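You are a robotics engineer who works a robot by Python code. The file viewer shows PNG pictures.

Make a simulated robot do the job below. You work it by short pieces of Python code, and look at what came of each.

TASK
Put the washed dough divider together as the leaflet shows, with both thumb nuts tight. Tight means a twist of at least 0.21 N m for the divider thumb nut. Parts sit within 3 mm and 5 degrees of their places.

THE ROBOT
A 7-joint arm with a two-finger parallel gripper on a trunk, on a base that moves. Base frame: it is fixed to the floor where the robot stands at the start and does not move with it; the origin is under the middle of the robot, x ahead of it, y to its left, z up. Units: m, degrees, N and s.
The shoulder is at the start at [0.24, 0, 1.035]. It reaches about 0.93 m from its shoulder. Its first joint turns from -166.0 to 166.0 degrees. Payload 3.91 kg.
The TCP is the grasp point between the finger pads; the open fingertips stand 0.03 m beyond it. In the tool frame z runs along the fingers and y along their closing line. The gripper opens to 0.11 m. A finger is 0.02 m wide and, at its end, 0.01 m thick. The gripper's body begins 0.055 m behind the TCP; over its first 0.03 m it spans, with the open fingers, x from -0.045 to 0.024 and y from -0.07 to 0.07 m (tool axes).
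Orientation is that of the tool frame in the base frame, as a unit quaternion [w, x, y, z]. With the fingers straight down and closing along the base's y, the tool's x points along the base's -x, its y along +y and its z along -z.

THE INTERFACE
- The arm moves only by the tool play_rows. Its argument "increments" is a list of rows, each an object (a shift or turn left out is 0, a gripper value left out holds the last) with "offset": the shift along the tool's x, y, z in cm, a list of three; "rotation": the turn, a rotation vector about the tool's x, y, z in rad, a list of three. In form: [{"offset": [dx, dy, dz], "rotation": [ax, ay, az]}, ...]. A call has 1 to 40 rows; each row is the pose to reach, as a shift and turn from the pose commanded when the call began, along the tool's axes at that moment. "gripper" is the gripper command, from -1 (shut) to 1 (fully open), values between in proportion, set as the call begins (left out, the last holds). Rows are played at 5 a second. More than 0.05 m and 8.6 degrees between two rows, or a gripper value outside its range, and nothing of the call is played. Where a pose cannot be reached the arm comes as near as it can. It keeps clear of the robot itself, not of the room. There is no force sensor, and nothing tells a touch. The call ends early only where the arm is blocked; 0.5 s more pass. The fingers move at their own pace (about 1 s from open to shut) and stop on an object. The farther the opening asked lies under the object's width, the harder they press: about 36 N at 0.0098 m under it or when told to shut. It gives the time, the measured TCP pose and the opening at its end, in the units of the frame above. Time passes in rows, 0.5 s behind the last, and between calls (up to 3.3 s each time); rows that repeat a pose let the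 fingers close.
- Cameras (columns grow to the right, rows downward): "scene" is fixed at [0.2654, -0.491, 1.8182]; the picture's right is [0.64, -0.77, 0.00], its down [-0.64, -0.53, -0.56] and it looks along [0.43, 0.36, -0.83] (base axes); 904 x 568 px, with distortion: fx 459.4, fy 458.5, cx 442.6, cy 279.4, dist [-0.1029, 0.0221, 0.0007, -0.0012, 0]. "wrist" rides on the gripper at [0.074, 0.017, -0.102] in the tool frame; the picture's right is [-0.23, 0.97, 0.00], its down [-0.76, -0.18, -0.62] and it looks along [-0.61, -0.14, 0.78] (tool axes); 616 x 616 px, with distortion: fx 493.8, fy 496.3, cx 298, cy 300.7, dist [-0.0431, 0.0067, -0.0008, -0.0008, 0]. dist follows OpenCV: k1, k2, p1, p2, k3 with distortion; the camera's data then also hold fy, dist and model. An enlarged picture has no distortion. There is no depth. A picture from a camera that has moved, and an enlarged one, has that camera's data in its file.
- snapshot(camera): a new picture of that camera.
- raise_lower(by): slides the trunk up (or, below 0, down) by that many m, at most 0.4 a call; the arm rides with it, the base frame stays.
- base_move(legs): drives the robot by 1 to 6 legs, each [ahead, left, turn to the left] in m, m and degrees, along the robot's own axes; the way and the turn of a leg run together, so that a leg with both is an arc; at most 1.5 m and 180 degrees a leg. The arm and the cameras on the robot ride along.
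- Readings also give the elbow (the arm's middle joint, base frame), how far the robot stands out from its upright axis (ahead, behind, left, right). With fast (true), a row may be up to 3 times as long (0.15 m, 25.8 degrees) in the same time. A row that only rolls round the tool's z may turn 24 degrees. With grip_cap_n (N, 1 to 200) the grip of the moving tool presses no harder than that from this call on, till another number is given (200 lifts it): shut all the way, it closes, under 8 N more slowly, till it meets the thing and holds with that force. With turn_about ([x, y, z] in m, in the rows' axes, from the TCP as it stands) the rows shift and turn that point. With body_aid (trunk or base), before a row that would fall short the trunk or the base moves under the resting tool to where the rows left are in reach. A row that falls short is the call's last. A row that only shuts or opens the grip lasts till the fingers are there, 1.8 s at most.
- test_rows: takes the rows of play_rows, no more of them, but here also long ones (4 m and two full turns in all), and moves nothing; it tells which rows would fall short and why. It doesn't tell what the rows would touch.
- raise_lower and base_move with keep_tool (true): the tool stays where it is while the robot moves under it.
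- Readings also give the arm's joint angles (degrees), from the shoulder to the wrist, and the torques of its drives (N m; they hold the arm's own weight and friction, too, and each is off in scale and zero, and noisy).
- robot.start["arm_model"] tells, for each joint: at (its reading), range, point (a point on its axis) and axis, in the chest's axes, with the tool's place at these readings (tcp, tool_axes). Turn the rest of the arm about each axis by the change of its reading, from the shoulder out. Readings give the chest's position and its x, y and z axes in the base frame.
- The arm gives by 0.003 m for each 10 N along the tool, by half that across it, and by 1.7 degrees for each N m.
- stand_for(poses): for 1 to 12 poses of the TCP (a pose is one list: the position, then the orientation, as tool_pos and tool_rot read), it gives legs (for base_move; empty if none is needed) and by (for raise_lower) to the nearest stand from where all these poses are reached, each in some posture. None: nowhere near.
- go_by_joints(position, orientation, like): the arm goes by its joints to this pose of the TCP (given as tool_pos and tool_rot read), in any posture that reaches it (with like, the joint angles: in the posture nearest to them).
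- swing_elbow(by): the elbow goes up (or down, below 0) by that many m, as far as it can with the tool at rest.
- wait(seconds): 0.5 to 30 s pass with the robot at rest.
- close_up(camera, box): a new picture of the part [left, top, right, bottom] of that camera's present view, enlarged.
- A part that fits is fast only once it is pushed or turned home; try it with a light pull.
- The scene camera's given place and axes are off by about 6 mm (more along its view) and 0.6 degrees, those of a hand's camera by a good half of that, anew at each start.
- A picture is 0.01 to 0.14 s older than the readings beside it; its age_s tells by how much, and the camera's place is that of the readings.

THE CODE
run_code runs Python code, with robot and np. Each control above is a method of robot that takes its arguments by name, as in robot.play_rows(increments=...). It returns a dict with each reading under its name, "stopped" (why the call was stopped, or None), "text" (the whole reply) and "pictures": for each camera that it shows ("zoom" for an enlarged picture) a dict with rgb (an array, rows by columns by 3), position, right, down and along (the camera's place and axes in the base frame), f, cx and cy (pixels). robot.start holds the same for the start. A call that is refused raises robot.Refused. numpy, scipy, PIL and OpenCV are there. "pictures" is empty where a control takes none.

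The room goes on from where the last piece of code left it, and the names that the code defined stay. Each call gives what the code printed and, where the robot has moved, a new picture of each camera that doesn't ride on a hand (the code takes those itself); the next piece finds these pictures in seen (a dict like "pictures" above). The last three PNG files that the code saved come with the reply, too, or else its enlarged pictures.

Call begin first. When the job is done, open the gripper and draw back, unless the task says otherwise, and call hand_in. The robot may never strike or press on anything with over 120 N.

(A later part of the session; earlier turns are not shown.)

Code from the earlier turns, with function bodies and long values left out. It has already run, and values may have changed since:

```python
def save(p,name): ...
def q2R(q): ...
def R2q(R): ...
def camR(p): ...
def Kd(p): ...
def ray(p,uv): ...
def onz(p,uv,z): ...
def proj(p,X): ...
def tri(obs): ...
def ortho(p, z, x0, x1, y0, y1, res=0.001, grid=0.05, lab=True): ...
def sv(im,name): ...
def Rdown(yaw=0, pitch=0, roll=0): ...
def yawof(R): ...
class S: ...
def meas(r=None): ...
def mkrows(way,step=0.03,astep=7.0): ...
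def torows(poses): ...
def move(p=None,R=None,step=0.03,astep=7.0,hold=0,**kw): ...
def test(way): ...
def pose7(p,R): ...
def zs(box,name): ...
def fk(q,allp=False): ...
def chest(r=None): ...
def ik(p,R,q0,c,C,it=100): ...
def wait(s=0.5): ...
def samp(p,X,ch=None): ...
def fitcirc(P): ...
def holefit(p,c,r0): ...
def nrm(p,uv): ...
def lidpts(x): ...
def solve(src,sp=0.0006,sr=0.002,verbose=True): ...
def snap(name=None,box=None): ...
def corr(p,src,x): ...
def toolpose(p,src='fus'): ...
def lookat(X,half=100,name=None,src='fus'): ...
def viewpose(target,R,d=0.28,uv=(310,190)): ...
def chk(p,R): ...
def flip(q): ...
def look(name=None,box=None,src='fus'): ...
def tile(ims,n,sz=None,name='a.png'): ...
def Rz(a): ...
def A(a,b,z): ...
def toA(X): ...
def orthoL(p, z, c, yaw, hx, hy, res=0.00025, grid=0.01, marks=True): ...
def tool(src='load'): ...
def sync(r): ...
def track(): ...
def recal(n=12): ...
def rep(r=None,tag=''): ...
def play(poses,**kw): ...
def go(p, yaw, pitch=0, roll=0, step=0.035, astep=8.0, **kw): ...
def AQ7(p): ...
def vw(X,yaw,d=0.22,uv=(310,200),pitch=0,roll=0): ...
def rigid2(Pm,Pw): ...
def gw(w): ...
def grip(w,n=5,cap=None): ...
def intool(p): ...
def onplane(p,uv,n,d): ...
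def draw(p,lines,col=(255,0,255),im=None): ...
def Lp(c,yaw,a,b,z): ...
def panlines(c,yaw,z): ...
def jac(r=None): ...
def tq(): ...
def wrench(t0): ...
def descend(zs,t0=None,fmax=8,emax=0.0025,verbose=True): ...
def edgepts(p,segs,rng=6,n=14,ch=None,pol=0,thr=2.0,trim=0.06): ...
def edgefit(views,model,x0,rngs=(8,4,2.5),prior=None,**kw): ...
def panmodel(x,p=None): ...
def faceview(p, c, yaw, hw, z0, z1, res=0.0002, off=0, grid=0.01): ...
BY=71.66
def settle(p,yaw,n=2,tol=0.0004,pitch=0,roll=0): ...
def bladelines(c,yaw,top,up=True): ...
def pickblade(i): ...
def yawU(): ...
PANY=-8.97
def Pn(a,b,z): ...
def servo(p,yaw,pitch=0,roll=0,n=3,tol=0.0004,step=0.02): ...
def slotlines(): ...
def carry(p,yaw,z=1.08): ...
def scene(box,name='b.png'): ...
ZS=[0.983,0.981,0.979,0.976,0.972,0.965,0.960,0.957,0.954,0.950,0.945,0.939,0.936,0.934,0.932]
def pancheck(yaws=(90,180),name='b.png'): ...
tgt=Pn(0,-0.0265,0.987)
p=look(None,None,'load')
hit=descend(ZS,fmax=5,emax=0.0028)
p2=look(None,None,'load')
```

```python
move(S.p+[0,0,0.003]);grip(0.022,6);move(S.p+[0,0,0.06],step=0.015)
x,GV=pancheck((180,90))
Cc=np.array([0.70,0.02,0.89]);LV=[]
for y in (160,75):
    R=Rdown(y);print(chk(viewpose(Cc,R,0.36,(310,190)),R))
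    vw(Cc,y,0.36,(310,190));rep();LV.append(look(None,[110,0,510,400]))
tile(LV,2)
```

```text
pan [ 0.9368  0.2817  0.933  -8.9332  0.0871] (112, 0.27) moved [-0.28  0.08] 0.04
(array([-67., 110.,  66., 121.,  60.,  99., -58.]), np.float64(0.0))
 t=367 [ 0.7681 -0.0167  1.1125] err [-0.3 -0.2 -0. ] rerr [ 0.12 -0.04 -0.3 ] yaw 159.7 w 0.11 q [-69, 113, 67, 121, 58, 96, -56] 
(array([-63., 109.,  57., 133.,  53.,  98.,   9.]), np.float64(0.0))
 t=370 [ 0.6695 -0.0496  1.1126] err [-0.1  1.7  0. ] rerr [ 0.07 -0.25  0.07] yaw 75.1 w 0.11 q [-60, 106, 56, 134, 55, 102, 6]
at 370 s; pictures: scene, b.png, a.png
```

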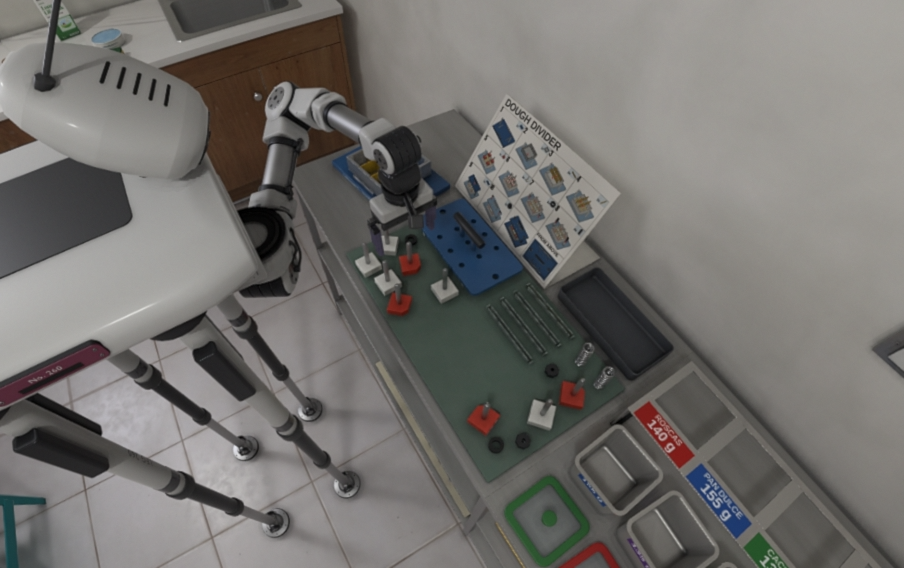

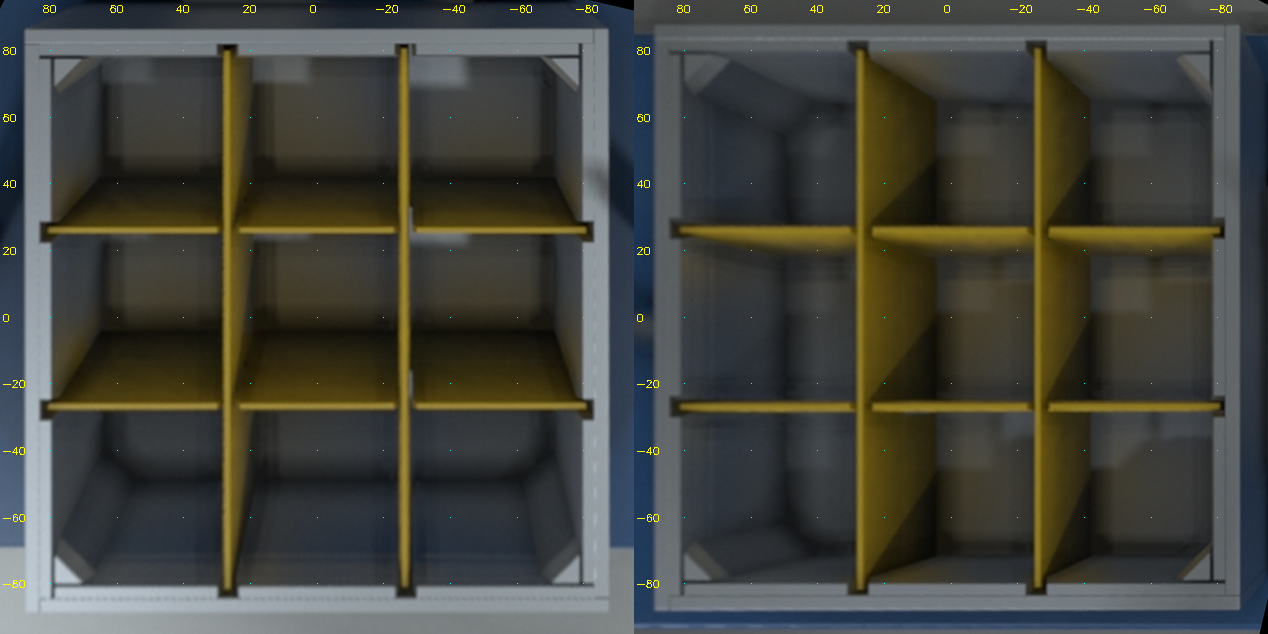

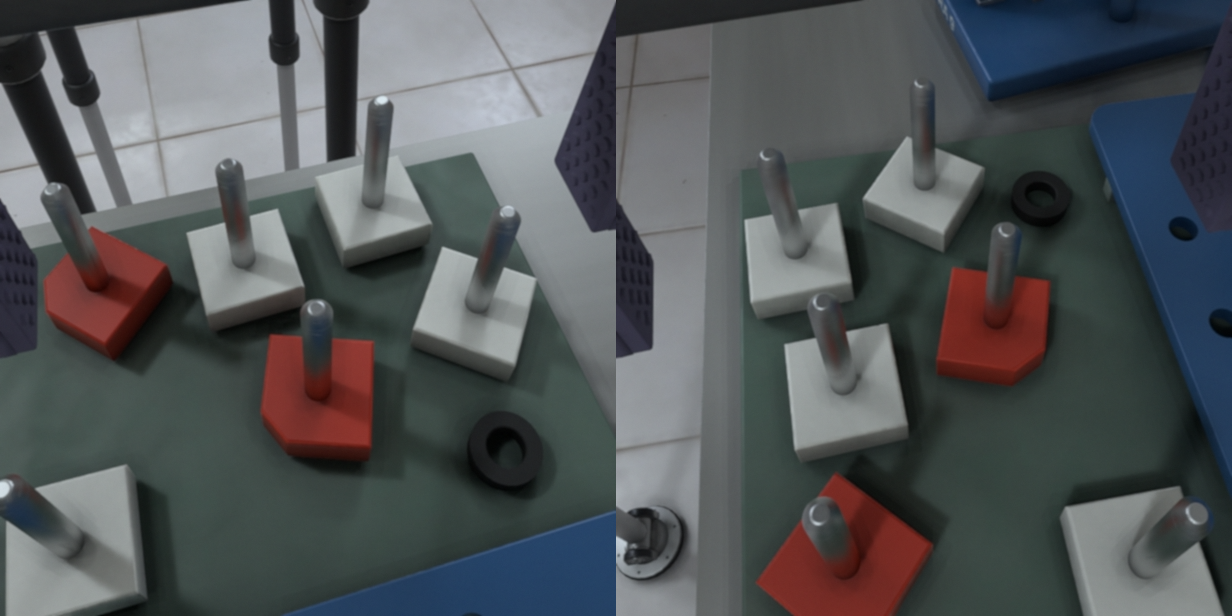

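```python
tips={'R1':[(54,187),(820-616,514)],'W1':[(228,164),(823-616,301)],'W2':[(381,101),(769-616,153)],'W3':[(507,212),(923-616,82)],'R2':[(316,307),(1007-616,230)],'W4':[(5,488),(1196-616,514)]}
PI={}
for k,t in tips.items():
    X,e=tri([(LV[0],t[0]),(LV[1],t[1])]);PI[k]=X;print(k,X,e)
print('top',tri([(LV[0],(270,336)),(LV[1],(937-616,362))]),tri([(LV[0],(375,342)),(LV[1],(953-616,268))]),tri([(LV[0],(280,211)),(LV[1],(784-616,345))]),tri([(LV[0],(303,290)),(LV[1],(888-616,324))]))
print('ring',tri([(LV[0],(505,445)),(LV[1],(1041-616,193))]))
sv(np.hstack([orthoL(z,0.888,[0.7,0.02],0,0.10,0.16,0.0004,0.02) for z in LV]),'a.png')
```

```text
R1 [ 0.6267 -0.0542  0.9669] [array([-1.5,  1.6]), array([-1.8, -2.2])]
W1 [0.6552 0.0112 0.967 ] [array([-0.3,  0.4]), array([-0.4, -0.4])]
W2 [0.6616 0.0857 0.9671] [array([ 0., -0.]), array([0., 0.])]
W3 [0.7378 0.0918 0.9677] [array([-0.3,  0.5]), array([-0.3, -0.4])]
R2 [0.7304 0.006  0.9671] [array([-0.7,  1. ]), array([-0.8, -0.9])]
W4 [ 0.7284 -0.1087  0.9663] [array([-1.6,  1.5]), array([-1.6, -1.4])]
top (array([0.6967, 0.0013, 0.8862]), [array([-0.6,  0.8]), array([-0.6, -0.7])]) (array([0.7265, 0.0405, 0.887 ]), [array([-0.5,  0.7]), array([-0.5, -0.6])]) (array([0.6378, 0.0428, 0.8843]), [array([-0.1,  0.1]), array([-0.1, -0.2])]) (array([0.685 , 0.0277, 0.8871]), [array([ 0.4, -0.6]), array([0.5, 0.6])])
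ring (array([0.794 , 0.0625, 0.8793]), [array([-0.3,  0.4]), array([-0.3, -0.3])])
at 370 s; pictures: a.png
```

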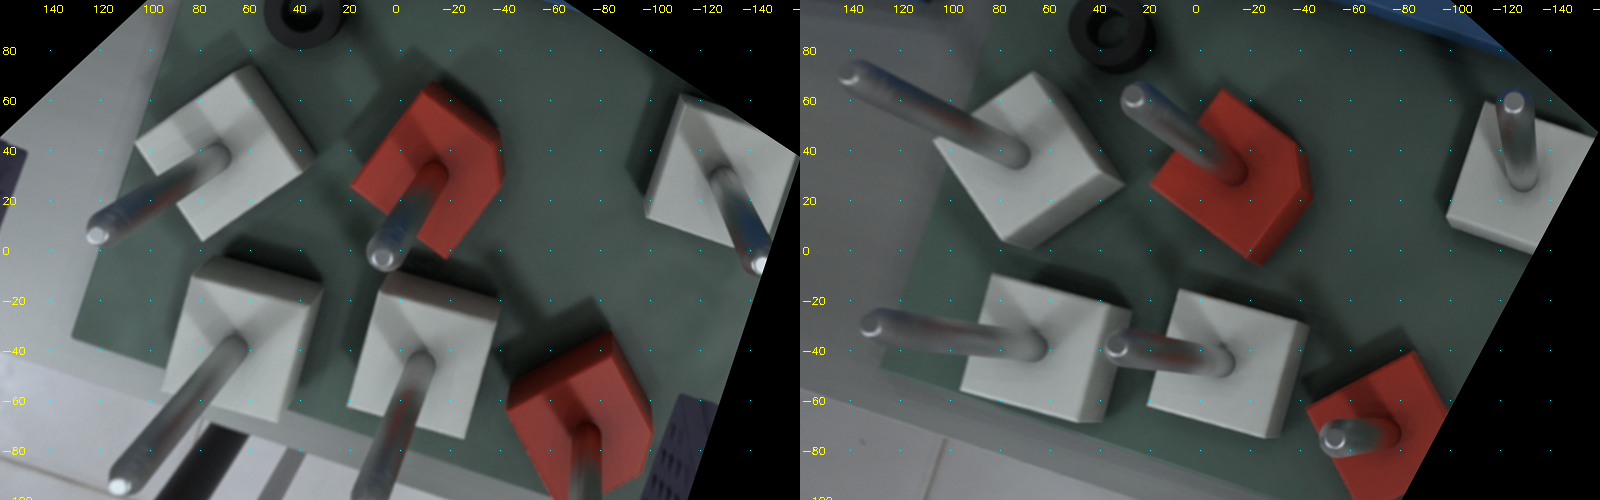

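```python
def ppoly(x,red,h=None,z=None):
    h=x[4] if h is None else h;z=x[2] if z is None else z;c=0.0135
    P=[(h,h-c),(h,-h),(-h,-h),(-h,h),(h-c,h),(h,h-c)] if red else [(h,h),(h,-h),(-h,-h),(-h,h),(h,h)]
    return [Lp(x[:2],x[3],a,b,z) for a,b in P]
def pmodel(red):
    def m(x,p):
        P=ppoly(x,red);return [(P[i],P[i+1]) for i in range(4)]
    return m
def coarse(views,c,red,z=0.887,h=0.024):
    best=[]
    for y in np.arange(0,360 if red else 90,1.5):
        P=np.array(ppoly([c[0],c[1],z,y,h],red));s=0
        X=np.vstack([np.linspace(P[i],P[i+1],12)[1:-1] for i in range(len(P)-1)]);d=X-np.array([c[0],c[1],z]);d/=np.linalg.norm(d,axis=1)[:,None]
        ch=[1,-0.5,-0.5] if red else [1,0,0]
        for p in views: s+=np.nanmean(samp(p,X-d*0.0015,ch)-samp(p,X+d*0.0015,ch))
        best.append((s,y))
    return max(best)[1]
PP={}
ims=[p['rgb'].copy() for p in LV]
for k,X in PI.items():
    red=k[0]=='R';y=coarse(LV,X,red)
    x,e=edgefit(LV,pmodel(red),[X[0],X[1],0.887,y,0.024],rngs=(5,3,2.5),ch=[1,0,0],trim=0.12)
    PP[k]=x;print(k,x,e,np.round((x[:2]-X[:2])*1000,2))
    for p,im in zip(LV,ims): draw(p,[ppoly(x,red)],im=im)
tile(ims,2)
Cr=np.array([0.64,-0.45,0.89]);RVW=[]
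go([0.68,-0.25,1.11],70)
for y in (60,-30):
    R=Rdown(y);print(chk(viewpose(Cr,R,0.40,(310,190)),R))
    vw(Cr,y,0.40,(310,190));rep();RVW.append(look(None,[110,0,510,400]))
tile(RVW,2,None,'b.png')
```

```text
R1 [  0.6268  -0.055    0.8898 208.0609   0.0243] (97, 0.27) [ 0.11 -0.8 ]
W1 [ 0.6548  0.0113  0.8889 74.6032  0.0243] (104, 0.25) [-0.48  0.01]
W2 [ 0.6611  0.0859  0.889  75.2052  0.0242] (104, 0.26) [-0.58  0.19]
W3 [ 0.7374  0.0929  0.8886 34.7902  0.0243] (104, 0.23) [-0.39  1.17]
R2 [  0.7306   0.0062   0.889  232.9631   0.0243] (106, 0.24) [0.17 0.17]
W4 [ 0.7285 -0.109   0.8894 71.7881  0.0241] (84, 0.25) [ 0.09 -0.27]
(array([ 30., 112.,  87.,  52.,  74., 106.,  17.]), np.float64(0.0))
 t=375 [ 0.5797 -0.5236  1.1477] err [-1.2  0.7 -0.9] rerr [-0.06 -0.12 -0.14] yaw 59.9 w 0.11 q [30, 114, 90, 53, 71, 104, 17] 
(array([  6., 113.,  75.,  91.,  67., 104.,  90.]), np.float64(0.0))
 t=378 [ 0.5649 -0.3903  1.1489] err [-0.8  0.7  0.4] rerr [-0.26 -0.07 -0.06] yaw -30.1 w 0.11 q [7, 109, 72, 91, 70, 107, 88]
at 378 s; pictures: scene, a.png, b.png
```

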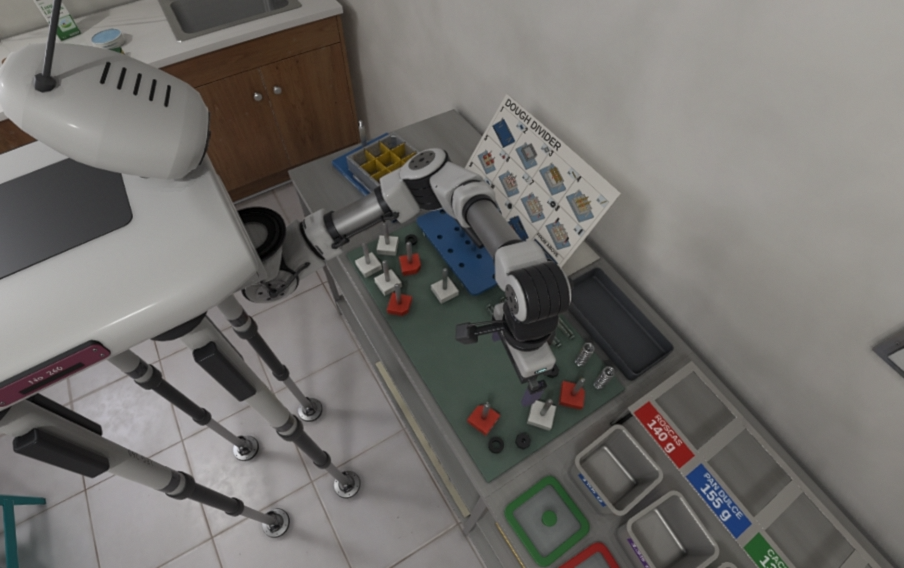

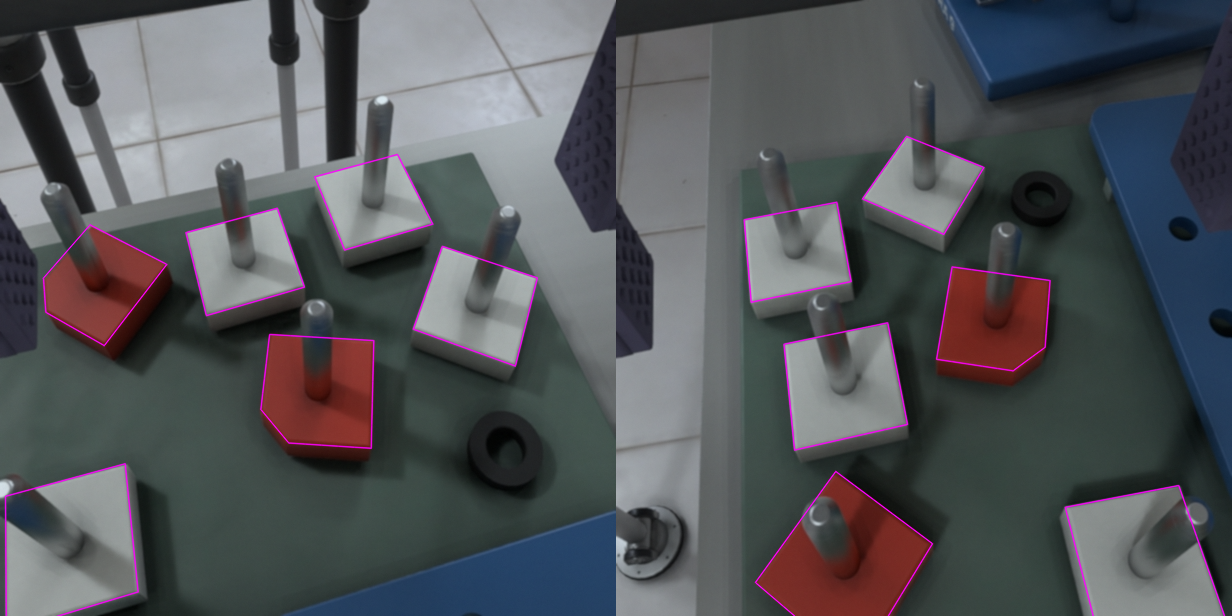

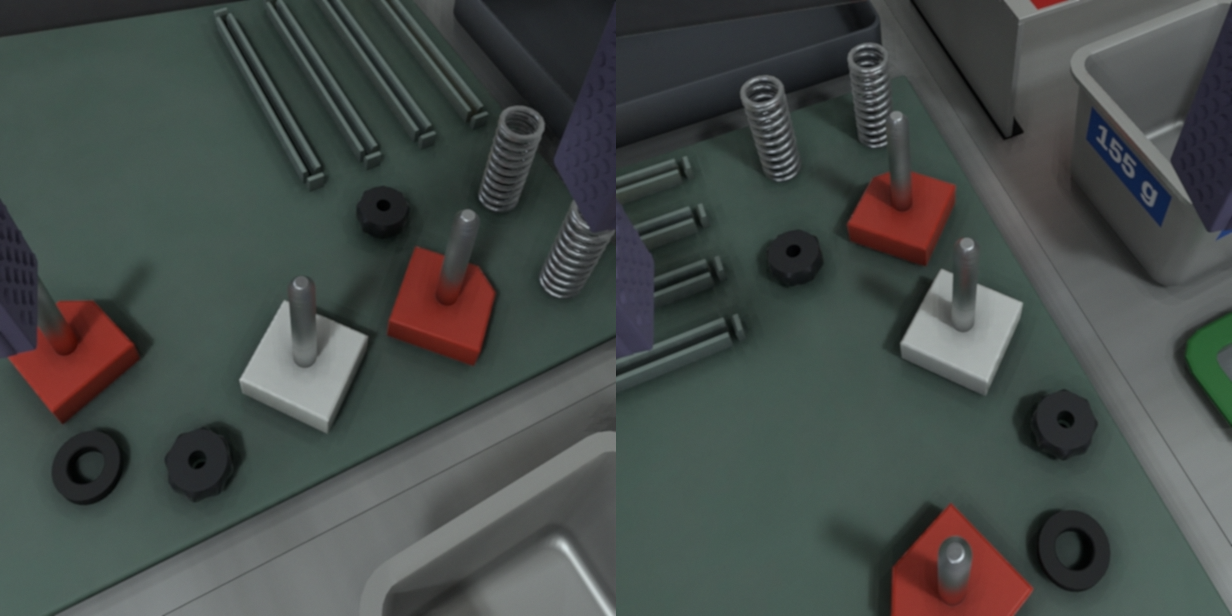

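```python
PI['W5']=tri([(RVW[0],(302,283)),(RVW[1],(967-616,244))])[0]
PI['R4']=tri([(RVW[0],(468,215)),(RVW[1],(897-616,117))])[0]
PI['R3']=onz(RVW[1],(956-616,551),0.967)
for k in('W5','R4','R3'):
    X=PI[k];red=k[0]=='R';y=coarse(RVW,X,red,0.889)
    x,e=edgefit(RVW,pmodel(red),[X[0],X[1],0.889,y,0.02425],rngs=(5,3,2.5),ch=[1,0,0],trim=0.12,prior=lambda x:np.array([(x[4]-0.02425)*2e4,(x[2]-0.889)*2e3]))
    PP[k]=x;print(k,x,e,np.round((x[:2]-X[:2])*1000,2),X[2])
SM={}
for k,a,b in[('nutA',(383,205),(794-616,251)),('nutB',(197,460),(1066-616,420)),('ringB',(87,467),(1075-616,549)),('sprA',(521,122),(762-616,93))]:
    SM[k],e=tri([(RVW[0],a),(RVW[1],b)]);print(k,SM[k],e)
SM['sprB']=onz(RVW[1],(868-616,58),SM['sprA'][2]);SM['ringA']=np.array([0.794,0.0625,0.8793]);print(SM['sprB'])
def fitp(views,k,x0=None):
    red=k[0]=='R';x0=PP[k] if x0 is None else x0
    return edgefit(views,pmodel(red),x0,rngs=(8,4,3),ch=[1,0,0],trim=0.12,prior=lambda x:np.array([(x[4]-0.02425)*2e4,(x[2]-0.889)*2e4]))
def hoverp(k,yaw):
    x=PP[k];go([S.p[0],S.p[1],max(S.p[2],1.05)],yawU());go([x[0],x[1],1.05],yaw);grip(0.06,5)
    go([x[0],x[1],1.01],yaw);wait();track();recal();p=lookat([x[0],x[1],0.889],110)
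    x1,e=fitp([p],k);print(k,'hover fit',x1,e,'diff',np.round((x1[:2]-x[:2])*1000,2),round(x1[3]-x[3],2));rep()
    return x1,draw(p,[ppoly(x1,k[0]=='R')])
x1,im=hoverp('R3',PP['R3'][3]%90+0);sv(im,'a.png')
```

```text
W5 [ 0.6242 -0.4642  0.8893 21.4914  0.0243] (107, 0.19) [-0.31  0.37] 0.9666476130628828
R4 [  0.7023  -0.4908   0.8894 295.8476   0.0243] (107, 0.23) [0.2  0.11] 0.9672363245891505
R3 [ 0.5397 -0.3756  0.8893  2.5032  0.0244] (75, 0.08) [-0.24  0.62] 0.967
nutA [ 0.7213 -0.4261  0.8872] [array([-0.1,  0.1]), array([-0.1, -0.1])]
nutB [ 0.5542 -0.466   0.8861] [array([-0.1,  0.1]), array([-0.1, -0.1])]
ringB [ 0.5147 -0.4288  0.875 ] [array([-0.,  0.]), array([-0., -0.])]
sprA [ 0.7882 -0.4622  0.9388] [array([-0.4,  0.6]), array([-0.4, -0.6])]
[ 0.7682 -0.5244  0.9388]
recal n 12 [-0.33  0.61  0.1 ] [-0.02 -0.09 -0.01]
R3 hover fit [ 0.5394 -0.3755  0.889   2.3632  0.0242] (51, 0.05) diff [-0.36  0.15] -0.14
 t=383 [ 0.5392 -0.3744  1.0108] err [-0.2  0.6  0.7] rerr [ 0.11 -0.09  0.02] yaw 2.5 w 0.0597 q [4, 103, 84, 106, 76, 92, 48]
at 383 s; pictures: scene, a.png
```

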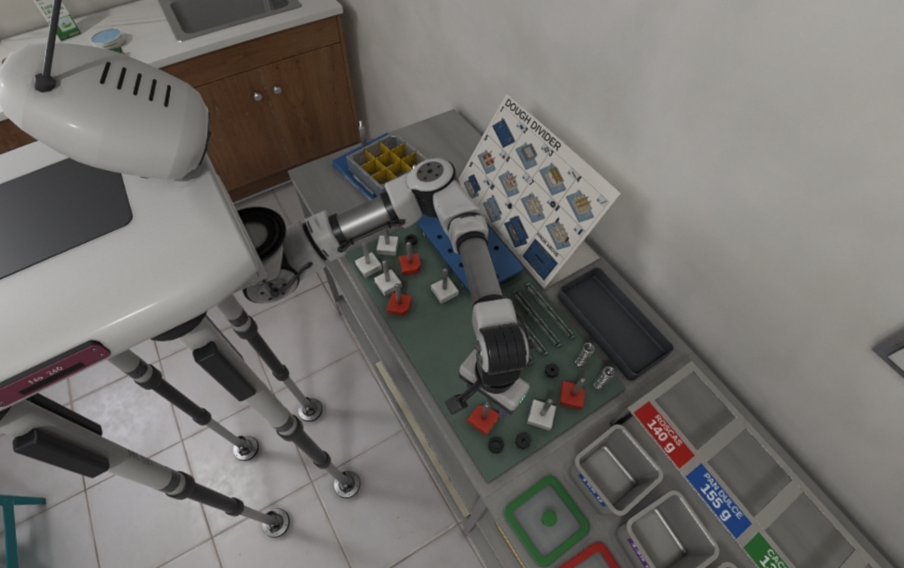

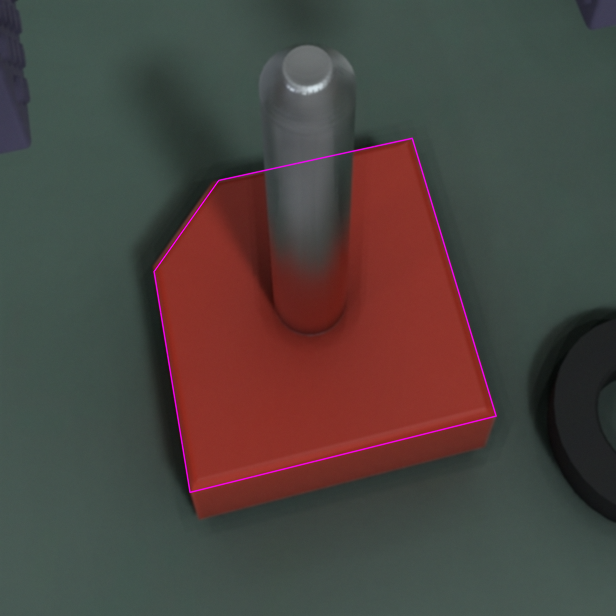

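```python
def inhand(k,x0,name=None):
    # x0: piston pose in a level frame fixed to the tool (as if the tool stood at the origin with yaw 0)
    p=look(None,[210,100,430,320][0:4] if False else [200,60,440,300],'load');q=intool(p);R0=Rdown(0)
    q['position']=R0@q['position']
    for a in('right','down','along'): q[a]=R0@q[a]
    red=k[0]=='R'
    def m(x,p):
        P=ppoly(x,red);sg=[]
        for i in range(4):
            a,b=np.array(P[i]),np.array(P[i+1]);mid=(a+b)/2
            if mid[0]>x[0]+0.015: continue
            if abs(a[0]-b[0])>0.02:
                if a[0]>b[0]: a,b=b,a
                b=a+(b-a)*min(1,(x[0]-0.002-a[0])/(b[0]-a[0]))
                if (np.array(P[i])-np.array(P[i+1]))[0]>0: a,b=b,a
            sg.append((a,b))
        return sg
    x,e=edgefit([q],m,x0,rngs=(10,5,3),ch=[1,0,0],trim=0.1,prior=lambda x:np.array([(x[4]-0.02425)*2e4,(x[2]-x0[2])*2e4]))
    return x,e,draw(q,[ppoly(x,red)])
def pickp(k,x1,yaw):
    g=np.array([x1[0],x1[1],0.952]);grip(0.03,4)
    servo(g+[0,0,0.03],yaw,n=2);move(S.p-[0,0,0.03],step=0.01);wait();rep()
    print(grip(0,7));t,R=tool();rep()
    d=Rz(-yawof(R))@(x1[:3]-t);x0=np.array([d[0],d[1],d[2],x1[3]-yawof(R),0.02425])
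    move(S.p+[0,0,0.015],step=0.005);move(S.p+[0,0,0.125],step=0.025);wait()
    x,e,im=inhand(k,x0);print('expected',x0*[1e3,1e3,1e3,1,1e3],'in hand',x*[1e3,1e3,1e3,1,1e3],e);return x,im
xh,im=pickp('R3',x1,PP['R3'][3]);sv(im,'a.png')
```

```text
servo 1 err [ 0.3 -0.5  0.1] [ 0.09 -0.14  0.02]
 t=389 [ 0.5391 -0.3754  0.9513] err [-0.7  0.  -0.7] rerr [-0.05  0.01 -0.01] yaw 2.5 w 0.0297 q [5, 99, 90, 108, 81, 88, 48] 
0.0112
 t=391 [ 0.5391 -0.3754  0.9514] err [-0.7  0.  -0.6] rerr [-0.05  0.01 -0.01] yaw 2.5 w 0.0112 q [5, 99, 90, 108, 81, 88, 48] 
expected [  0.262   -0.0435 -62.3793  -0.1473  24.25  ] in hand [  0.5165   0.1331 -62.3812   0.2614  24.2361] (44, 0.25)
at 394 s; pictures: scene, a.png
```

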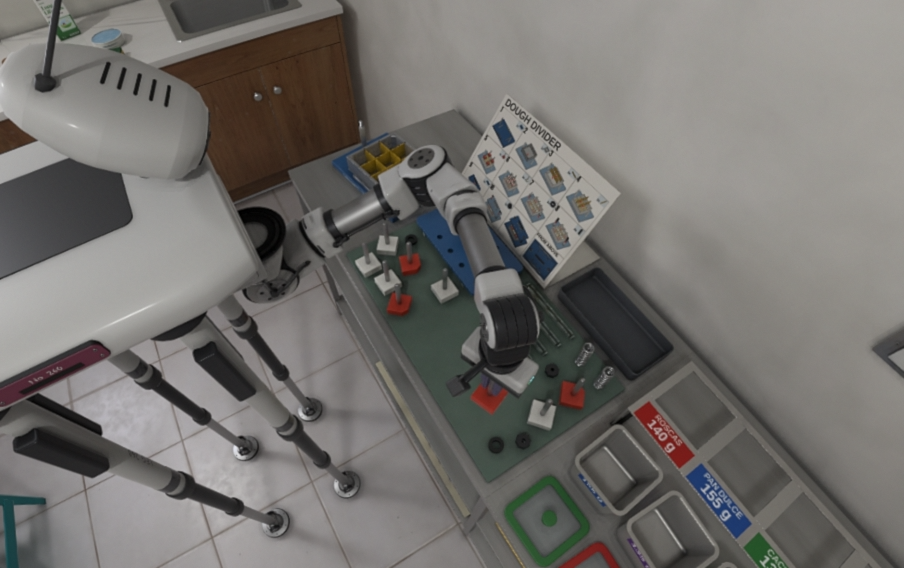

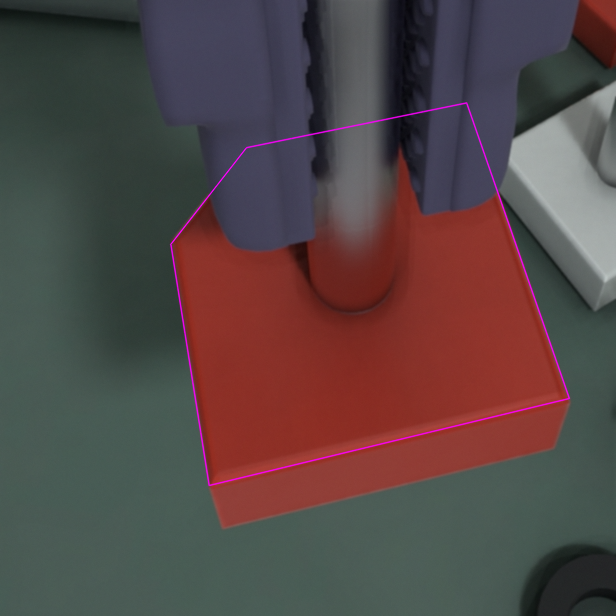

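```python
def celllines(a,b,z=0.931):
    return [[Pn(a*.053+i*.025,b*.053+j*.025,z) for i,j in[(1,1),(1,-1),(-1,-1),(-1,1),(1,1)]]]
def placep(k,xh,a,b,ynom):
    red=k[0]=='R'
    if red: ft=PANY+{(1,1):0,(-1,1):90,(-1,-1):180,(1,-1):270}[(a,b)];per=360
    else: ft=PANY;per=90
    yaw=ft-xh[3];yaw+=per*np.round((ynom-yaw)/per)
    c=Pn(a*.053,b*.053,0);tgt=c-Rz(yaw)@np.array([xh[0],xh[1],0]);tgt[2]=1.021;print('place yaw',yaw)
    assert abs(yaw-ynom)<46
    carry(tgt,yaw,1.11);servo(tgt,yaw,step=0.015)
    p=look(None,[160,40,480,360],'load')
    hit=descend([1.018,1.016,1.014,1.012,1.009,1.004,0.995,0.985,0.976,0.973,0.971,0.969,0.967],fmax=5,emax=0.0028,verbose=False)
    t,R=tool();print('hit',hit,'cmd z %.4f'%S.p[2],'z %.4f'%t[2]);rep()
    p2=look(None,[160,40,480,360],'load')
    return t[2]<0.975,[draw(p,celllines(a,b)),draw(p2,celllines(a,b))]
def release(w=0.024,up=0.002):
    move(S.p+[0,0,up]);grip(w,6);move(S.p+[0,0,0.075],step=0.015)
ok,ims=placep('R3',xh,-1,1,81);tile(ims,2);scene([345,125,445,205]);
```

```text
place yaw 80.76859004360888
servo 2 err [ 0.1 -0.2 -0.6] [-0.12 -0.04 -0.25]
hit True cmd z 0.9690 z 0.9718
 t=413 [0.8928 0.3408 0.9718] err [ 0.6 -0.5  2.8] rerr [-0.03 -0.13  0.02] yaw 80.9 w 0.0112 q [-94, 97, 86, 96, 83, 93, 80]
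at 413 s; pictures: scene, a.png, b.png
```

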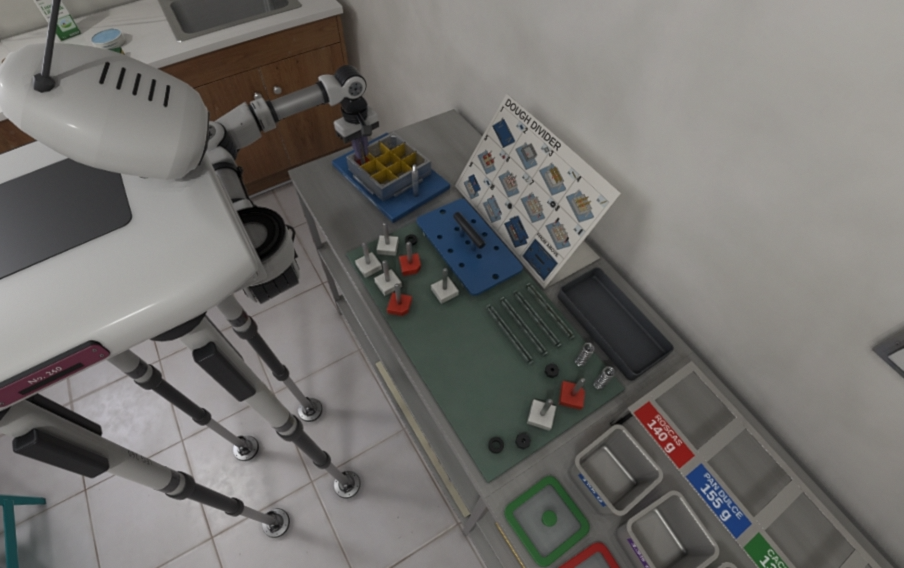

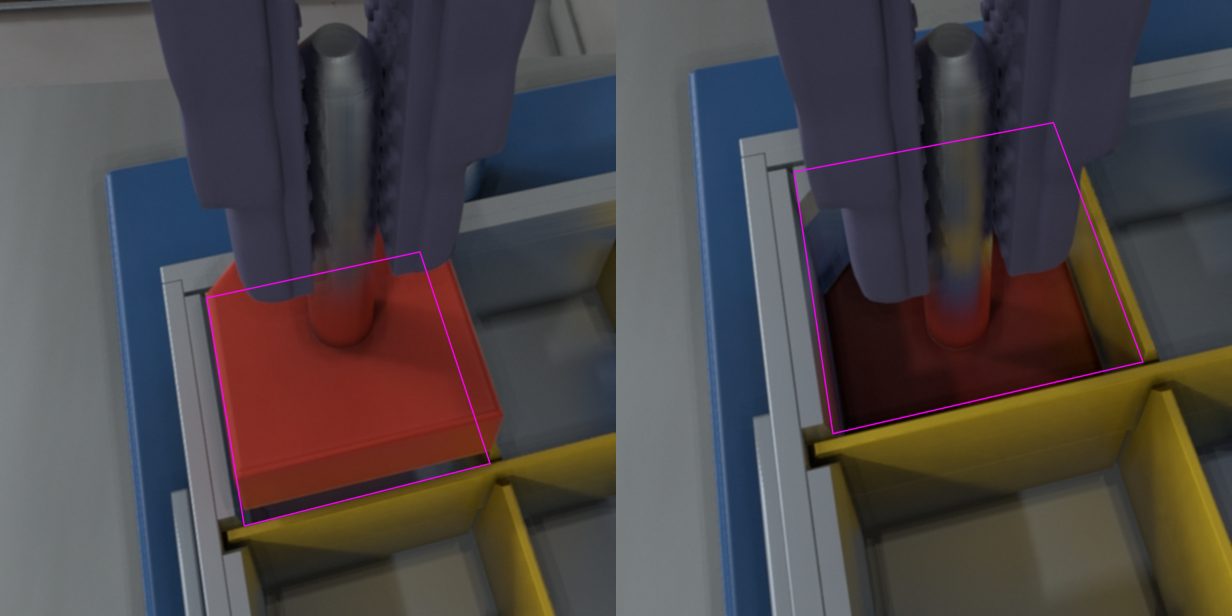

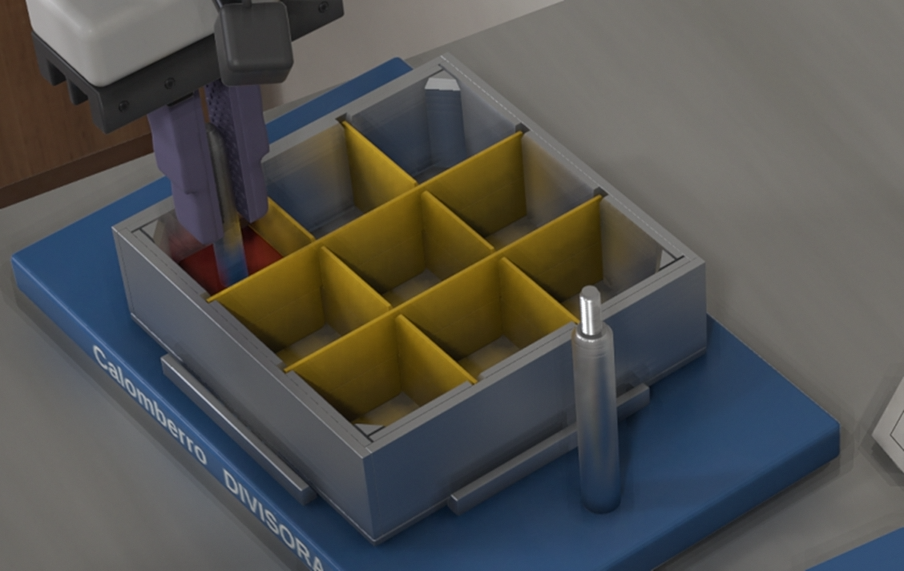

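```python
release()
def fetch(k,ypick):
    red=k[0]=='R';yaw=PP[k][3]+90*np.round((ypick-PP[k][3])/90)
    x1,im1=hoverp(k,yaw);assert np.linalg.norm(x1[:2]-PP[k][:2])<0.002
    xh,im2=pickp(k,x1,yaw);assert np.linalg.norm(xh[:2])<0.002 and S.last['width']>0.009
    return xh,[im1,im2]
xh,i1=fetch('R4',26)
ok,i2=placep('R4',xh,1,1,81);tile(i1+i2,4,460);print(ok)
```

```text
recal n 12 [-0.12 -0.   -0.04] [ 0.01 -0.01 -0.02]
R4 hover fit [  0.7023  -0.4903   0.889  295.6071   0.0242] (53, 0.09) diff [0.02 0.48] -0.24
 t=426 [ 0.7017 -0.4908  1.0101] err [-0.5  0.   0.1] rerr [ 0.1   0.27 -0.06] yaw 25.8 w 0.0602 q [15, 103, 93, 63, 76, 93, 59] 
servo 1 err [ 0.2 -0.   0.3] [-0.29 -0.07 -0.1 ]
 t=432 [ 0.7025 -0.4903  0.9531] err [-0.4  0.1  1.1] rerr [-0.39  0.03 -0.31] yaw 25.7 w 0.0302 q [14, 99, 96, 66, 79, 88, 57] 
0.011
 t=434 [ 0.7035 -0.4902  0.953 ] err [0.5 0.1 1. ] rerr [-0.13  0.33 -0.21] yaw 25.8 w 0.011 q [14, 99, 96, 66, 79, 88, 58] 
expected [ -1.0873   0.4177 -64.0365 269.787   24.25  ] in hand [  0.1272   0.0351 -64.033  270.1243  24.289 ] (40, 0.21)
place yaw 80.90573539808867
servo 2 err [ 0.  -0.2 -1. ] [ 0.26  0.16 -0.2 ]
hit True cmd z 0.9710 z 0.9727
 t=455 [0.9977 0.3259 0.9727] err [0.4 0.6 1.7] rerr [-0.01  0.01 -0.19] yaw 80.7 w 0.011 q [-76, 95, 86, 72, 87, 96, 86] 
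True
at 455 s; pictures: scene, a.png
```

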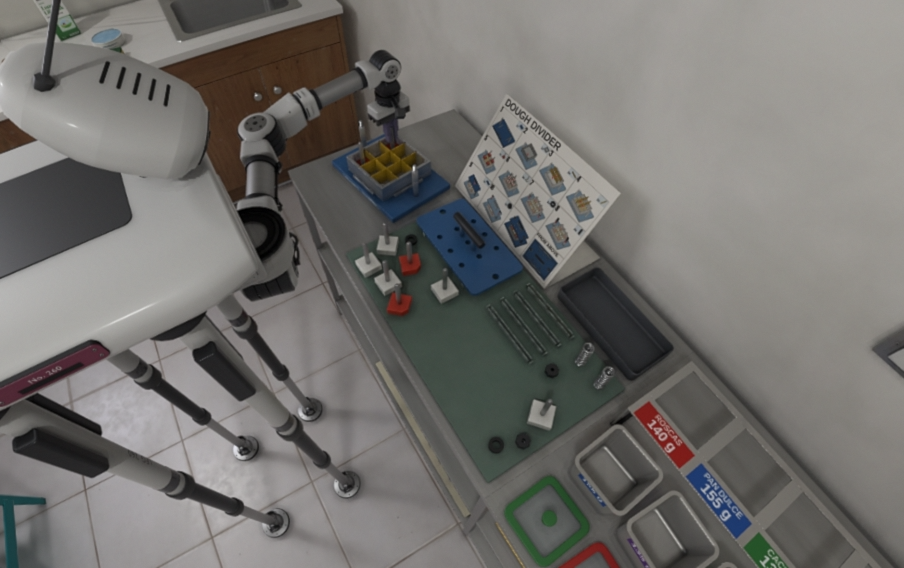

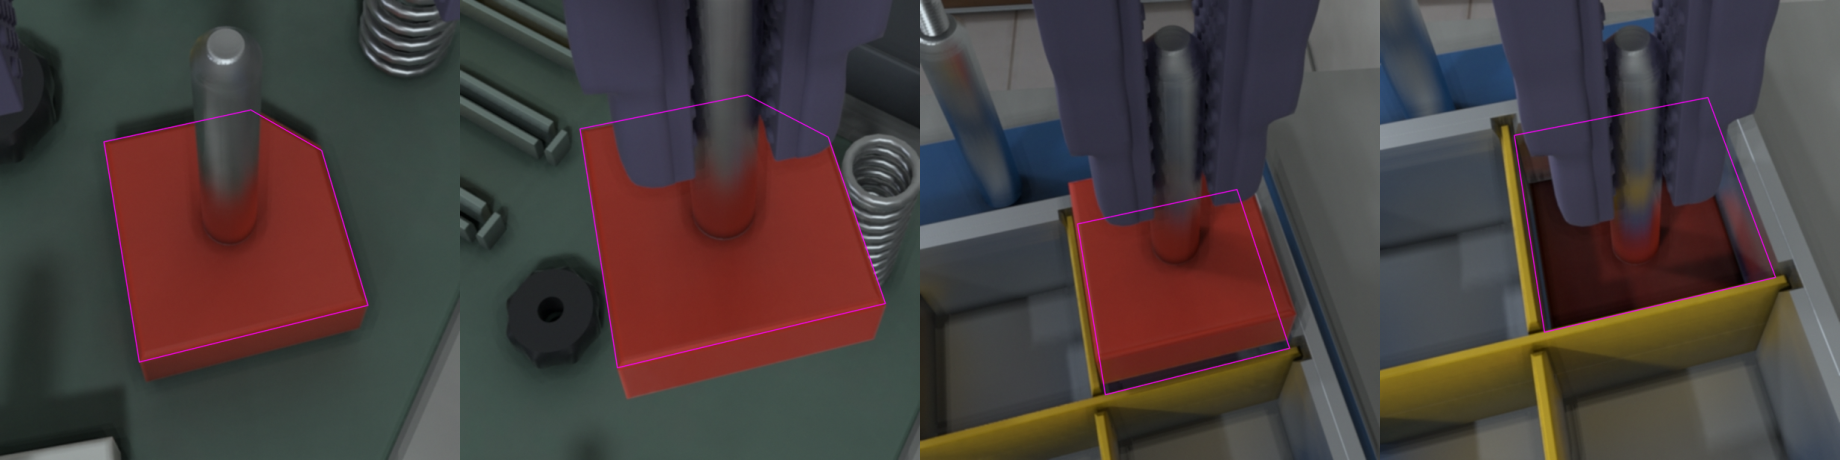

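```python
release()
xh,i1=fetch('R2',53)
ok,i2=placep('R2',xh,1,-1,81);tile(i1+i2,4,460);print(ok)
```

```text
recal n 12 [-0.05  0.11  0.11] [ 0.03 -0.01  0.02]
R2 hover fit [  0.7306   0.0063   0.889  232.6492   0.0243] (53, 0.13) diff [0.03 0.13] -0.31
 t=465 [0.7308 0.0066 1.0099] err [ 0.3  0.3 -0.2] rerr [ 0.16 -0.06  0.13] yaw 53.1 w 0.0602 q [-74, 105, 75, 136, 69, 90, 45] 
servo 1 err [ 0.1 -0.1 -0.6] [-0.19  0.04 -0.19]
 t=472 [0.73   0.0063 0.9514] err [-0.1  0.2 -0.6] rerr [-0.12 -0.   -0.23] yaw 52.8 w 0.0298 q [-73, 101, 84, 139, 78, 85, 44] 
0.0112
 t=474 [0.7297 0.0062 0.9514] err [-0.3  0.2 -0.6] rerr [-0.13  0.05 -0.23] yaw 52.8 w 0.0112 q [-73, 101, 84, 139, 78, 85, 44] 
expected [  0.6147  -0.6608 -62.4114 179.8874  24.25  ] in hand [  1.6784   0.0331 -62.4101 179.8132  24.2593] (44, 0.23)
place yaw 81.21680320283983
servo 2 err [ 0.  -0.1 -0.8] [-0.05 -0.02 -0.31]
hit True cmd z 0.9690 z 0.9709
 t=493 [0.9807 0.2199 0.9709] err [0.5 0.5 1.9] rerr [-0.11  0.03 -0.11] yaw 81.0 w 0.0112 q [-74, 96, 87, 86, 84, 94, 69] 
True
at 493 s; pictures: scene, a.png
```

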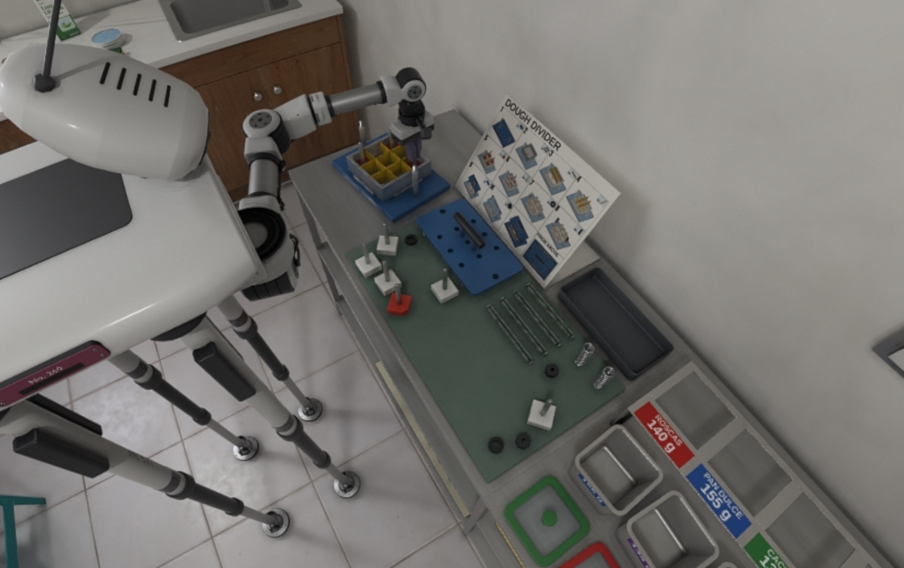

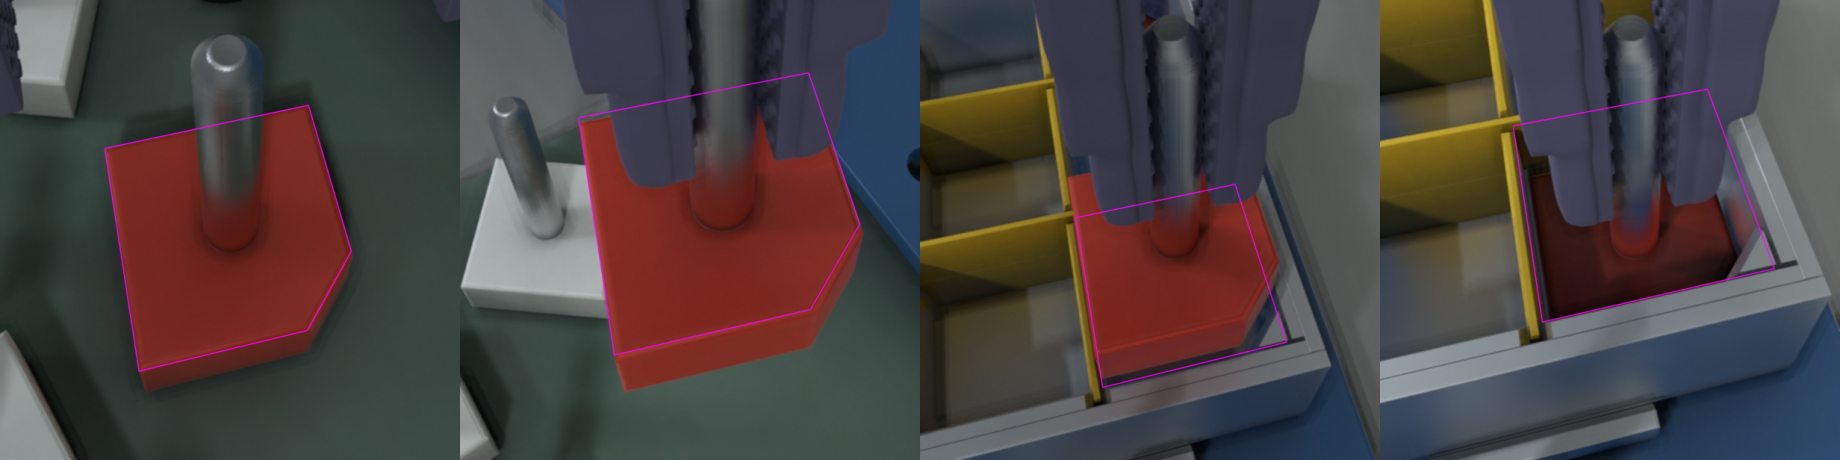

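```python
release()
c,C=chest()
for dz in (0,-0.06,-0.1,-0.14,0.06):
    for k,y in(('R1',118),('W1',75),('W2',75),('W3',125)):
        o=[]
        for z in(0.952,1.09):
            q,e=ik([PP[k][0],PP[k][1],z],Rdown(y),[-73,101,84,139,78,85,44],c+[0,0,dz],C);pts=fk(q,True)[2];o+=[np.round(q),round(e,4),np.round(c+[0,0,dz]+C@pts[3],2)]
        print(dz,k,*o)
print(test([([0.7,0.0,1.05],Rdown(100)),([PP['R1'][0],PP['R1'][1],1.05],Rdown(118)),([PP['R1'][0],PP['R1'][1],0.952],Rdown(118))]))
```

```text
0 R1 [-59. 100.  81. 147.  77.  86. -47.] 0.0295 [0.71 0.3  1.17] [-61. 108.  56. 141.  53.  96. -43.] 0.0 [0.69 0.3  1.24]
0 W1 [-77.  99.  81. 147.  77.  86.  13.] 0.0359 [0.63 0.37 1.17] [-78. 107.  55. 141.  52.  96.  17.] 0.0 [0.62 0.37 1.23]
0 W2 [-95.  99.  80. 147.  77.  86.  30.] 0.0437 [0.53 0.43 1.17] [-96. 106.  55. 142.  52.  97.  34.] 0.0 [0.52 0.41 1.23]
0 W3 [-89.  99.  84. 139.  79.  87. -13.] 0.0 [0.57 0.41 1.17] [-90. 108.  64. 131.  59.  97.  -9.] 0.0 [0.56 0.4  1.23]
-0.06 R1 [-60. 103.  69. 147.  65.  90. -45.] 0.0036 [0.7  0.3  1.14] [-60. 111.  49. 134.  46. 101. -41.] 0.0 [0.68 0.29 1.2 ]
-0.06 W1 [-77. 103.  68. 147.  65.  90.  14.] 0.0094 [0.63 0.37 1.14] [-77. 111.  48. 134.  45. 101.  18.] 0.0 [0.61 0.36 1.2 ]
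-0.06 W2 [-96. 102.  68. 147.  65.  91.  32.] 0.0164 [0.53 0.42 1.14] [-95. 110.  47. 135.  45. 102.  35.] 0.0 [0.52 0.4  1.2 ]
-0.06 W3 [-90. 103.  74. 137.  70.  91. -11.] 0.0 [0.56 0.41 1.14] [-89. 111.  57. 124.  53. 102.  -8.] 0.0 [0.55 0.39 1.2 ]
-0.1 R1 [-60. 105.  62. 144.  58.  93. -44.] 0.0 [0.7  0.3  1.12] [-60. 114.  45. 128.  42. 105. -40.] 0.0 [0.67 0.28 1.18]
-0.1 W1 [-78. 105.  61. 145.  58.  93.  16.] 0.0 [0.62 0.37 1.12] [-77. 114.  44. 129.  42. 105.  19.] 0.0 [0.61 0.35 1.18]
-0.1 W2 [-96. 104.  60. 146.  58.  94.  33.] 0.0 [0.52 0.42 1.11] [-95. 113.  44. 129.  41. 105.  36.] 0.0 [0.52 0.39 1.17]
-0.1 W3 [-90. 105.  69. 134.  64.  94. -10.] 0.0 [0.56 0.4  1.12] [-89. 114.  54. 119.  50. 106.  -7.] 0.0 [0.55 0.38 1.18]
-0.14 R1 [-61. 108.  56. 140.  52.  96. -43.] 0.0 [0.69 0.3  1.1 ] [-60. 117.  42. 122.  39. 108. -39.] 0.0 [0.67 0.28 1.16]
-0.14 W1 [-78. 107.  55. 141.  52.  96.  17.] 0.0 [0.62 0.37 1.1 ] [-77. 117.  41. 123.  39. 108.  20.] 0.0 [0.6  0.34 1.15]
-0.14 W2 [-96. 107.  54. 142.  52.  97.  34.] 0.0 [0.52 0.41 1.09] [-94. 116.  41. 123.  38. 109.  37.] 0.0 [0.52 0.38 1.15]
-0.14 W3 [-90. 108.  63. 131.  59.  97.  -9.] 0.0 [0.56 0.4  1.09] [-88. 117.  51. 114.  47. 109.  -6.] 0.0 [0.55 0.37 1.15]
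0.06 R1 [-58.  96.  94. 147.  91.  83. -49.] 0.0369 [0.72 0.29 1.2 ] [-60. 104.  65. 146.  62.  91. -45.] 0.0 [0.7  0.3  1.27]
0.06 W1 [-75.  96.  94. 147.  91.  83.  11.] 0.0437 [0.64 0.37 1.2 ] [-77. 104.  65. 147.  62.  92.  15.] 0.0 [0.62 0.37 1.27]
0.06 W2 [-94.  96.  94. 147.  91.  82.  29.] 0.0521 [0.54 0.43 1.21] [-96. 103.  64. 147.  61.  92.  32.] 0.0052 [0.53 0.42 1.26]
0.06 W3 [-88.  96.  94. 140.  90.  83. -14.] 0.0 [0.58 0.41 1.2 ] [-90. 104.  72. 136.  67.  92. -11.] 0.0 [0.56 0.41 1.27]
would fall short: row 3 (row 3: joint 4 at its end (1 is at the shoulder); short by 0.068 m and 0.0 degrees; the last pose is in reach with the trunk moved by -0.1 m; with body_aid the robot looks for a place from which the rows are in reach)
at 497 s; pictures: scene
```

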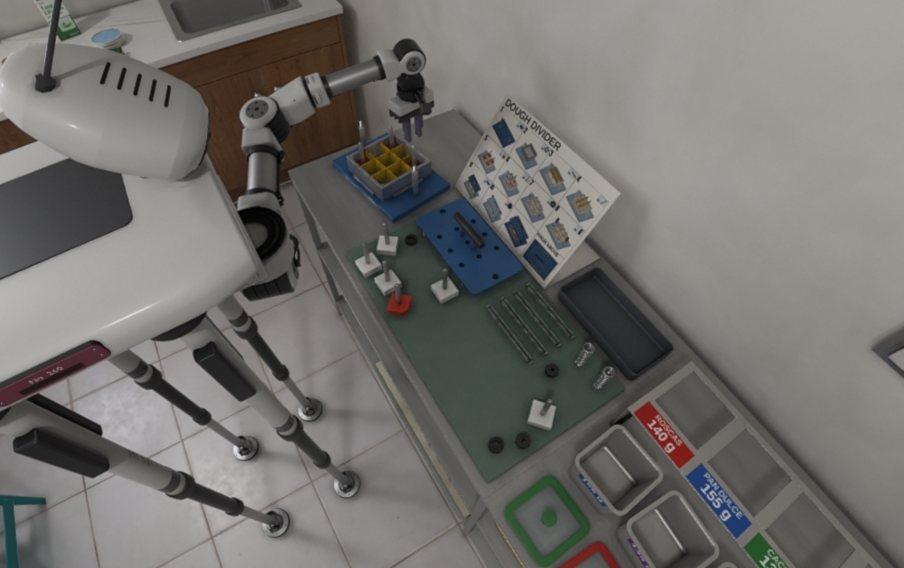

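```python
go([0.85,0.15,1.21],90);wait();track()
pp,RR=S.p.copy(),S.R.copy()
r=robot.raise_lower(by=-0.125);sync(r);print(r['text']);print(pp-S.p)
x,GV=pancheck((90,180));recal();print(S.last['elbow'],S.last['chest position'])
```

```text
time_s: 501.3
tool_pos: [0.8497, 0.151, 1.0855]
tool_rot: [-0.001, -0.705, 0.709, -0.001]
width: 0.0242
joint angles: [-80.7, 112.9, 62.2, 97.8, 61.3, 111.7, 44.5]
joint torques: [-0.96, 11.72, -7.65, -2.09, -0.01, -0.2, -0.07]
elbow: [0.5978, 0.363, 1.1387]
trunk travel left (down, up): [-0.499, 0.184]
robot x, y, heading: [0.1963, 0.158, -17.2]
stands out: [0.687, 0.34, 0.389, 0.34]
chest position: [0.3302, 0.1172, 0.9849]
chest axes: [[0.9553, -0.2958, 0.0], [0.2958, 0.9553, 0.0], [0.0, 0.0, 1.0]]
[-0.0008 -0.001   0.1253]
pan [ 0.937   0.2815  0.9335 -8.9512  0.0871] (109, 0.24) moved [-0.09 -0.11] 0.02
recal n 2 [-1.46 -0.63 -1.54] [0.19 0.11 0.21]
[0.6666, 0.2844, 1.1683] [0.3302, 0.1172, 0.9848]
at 509 s; pictures: scene, b.png
```

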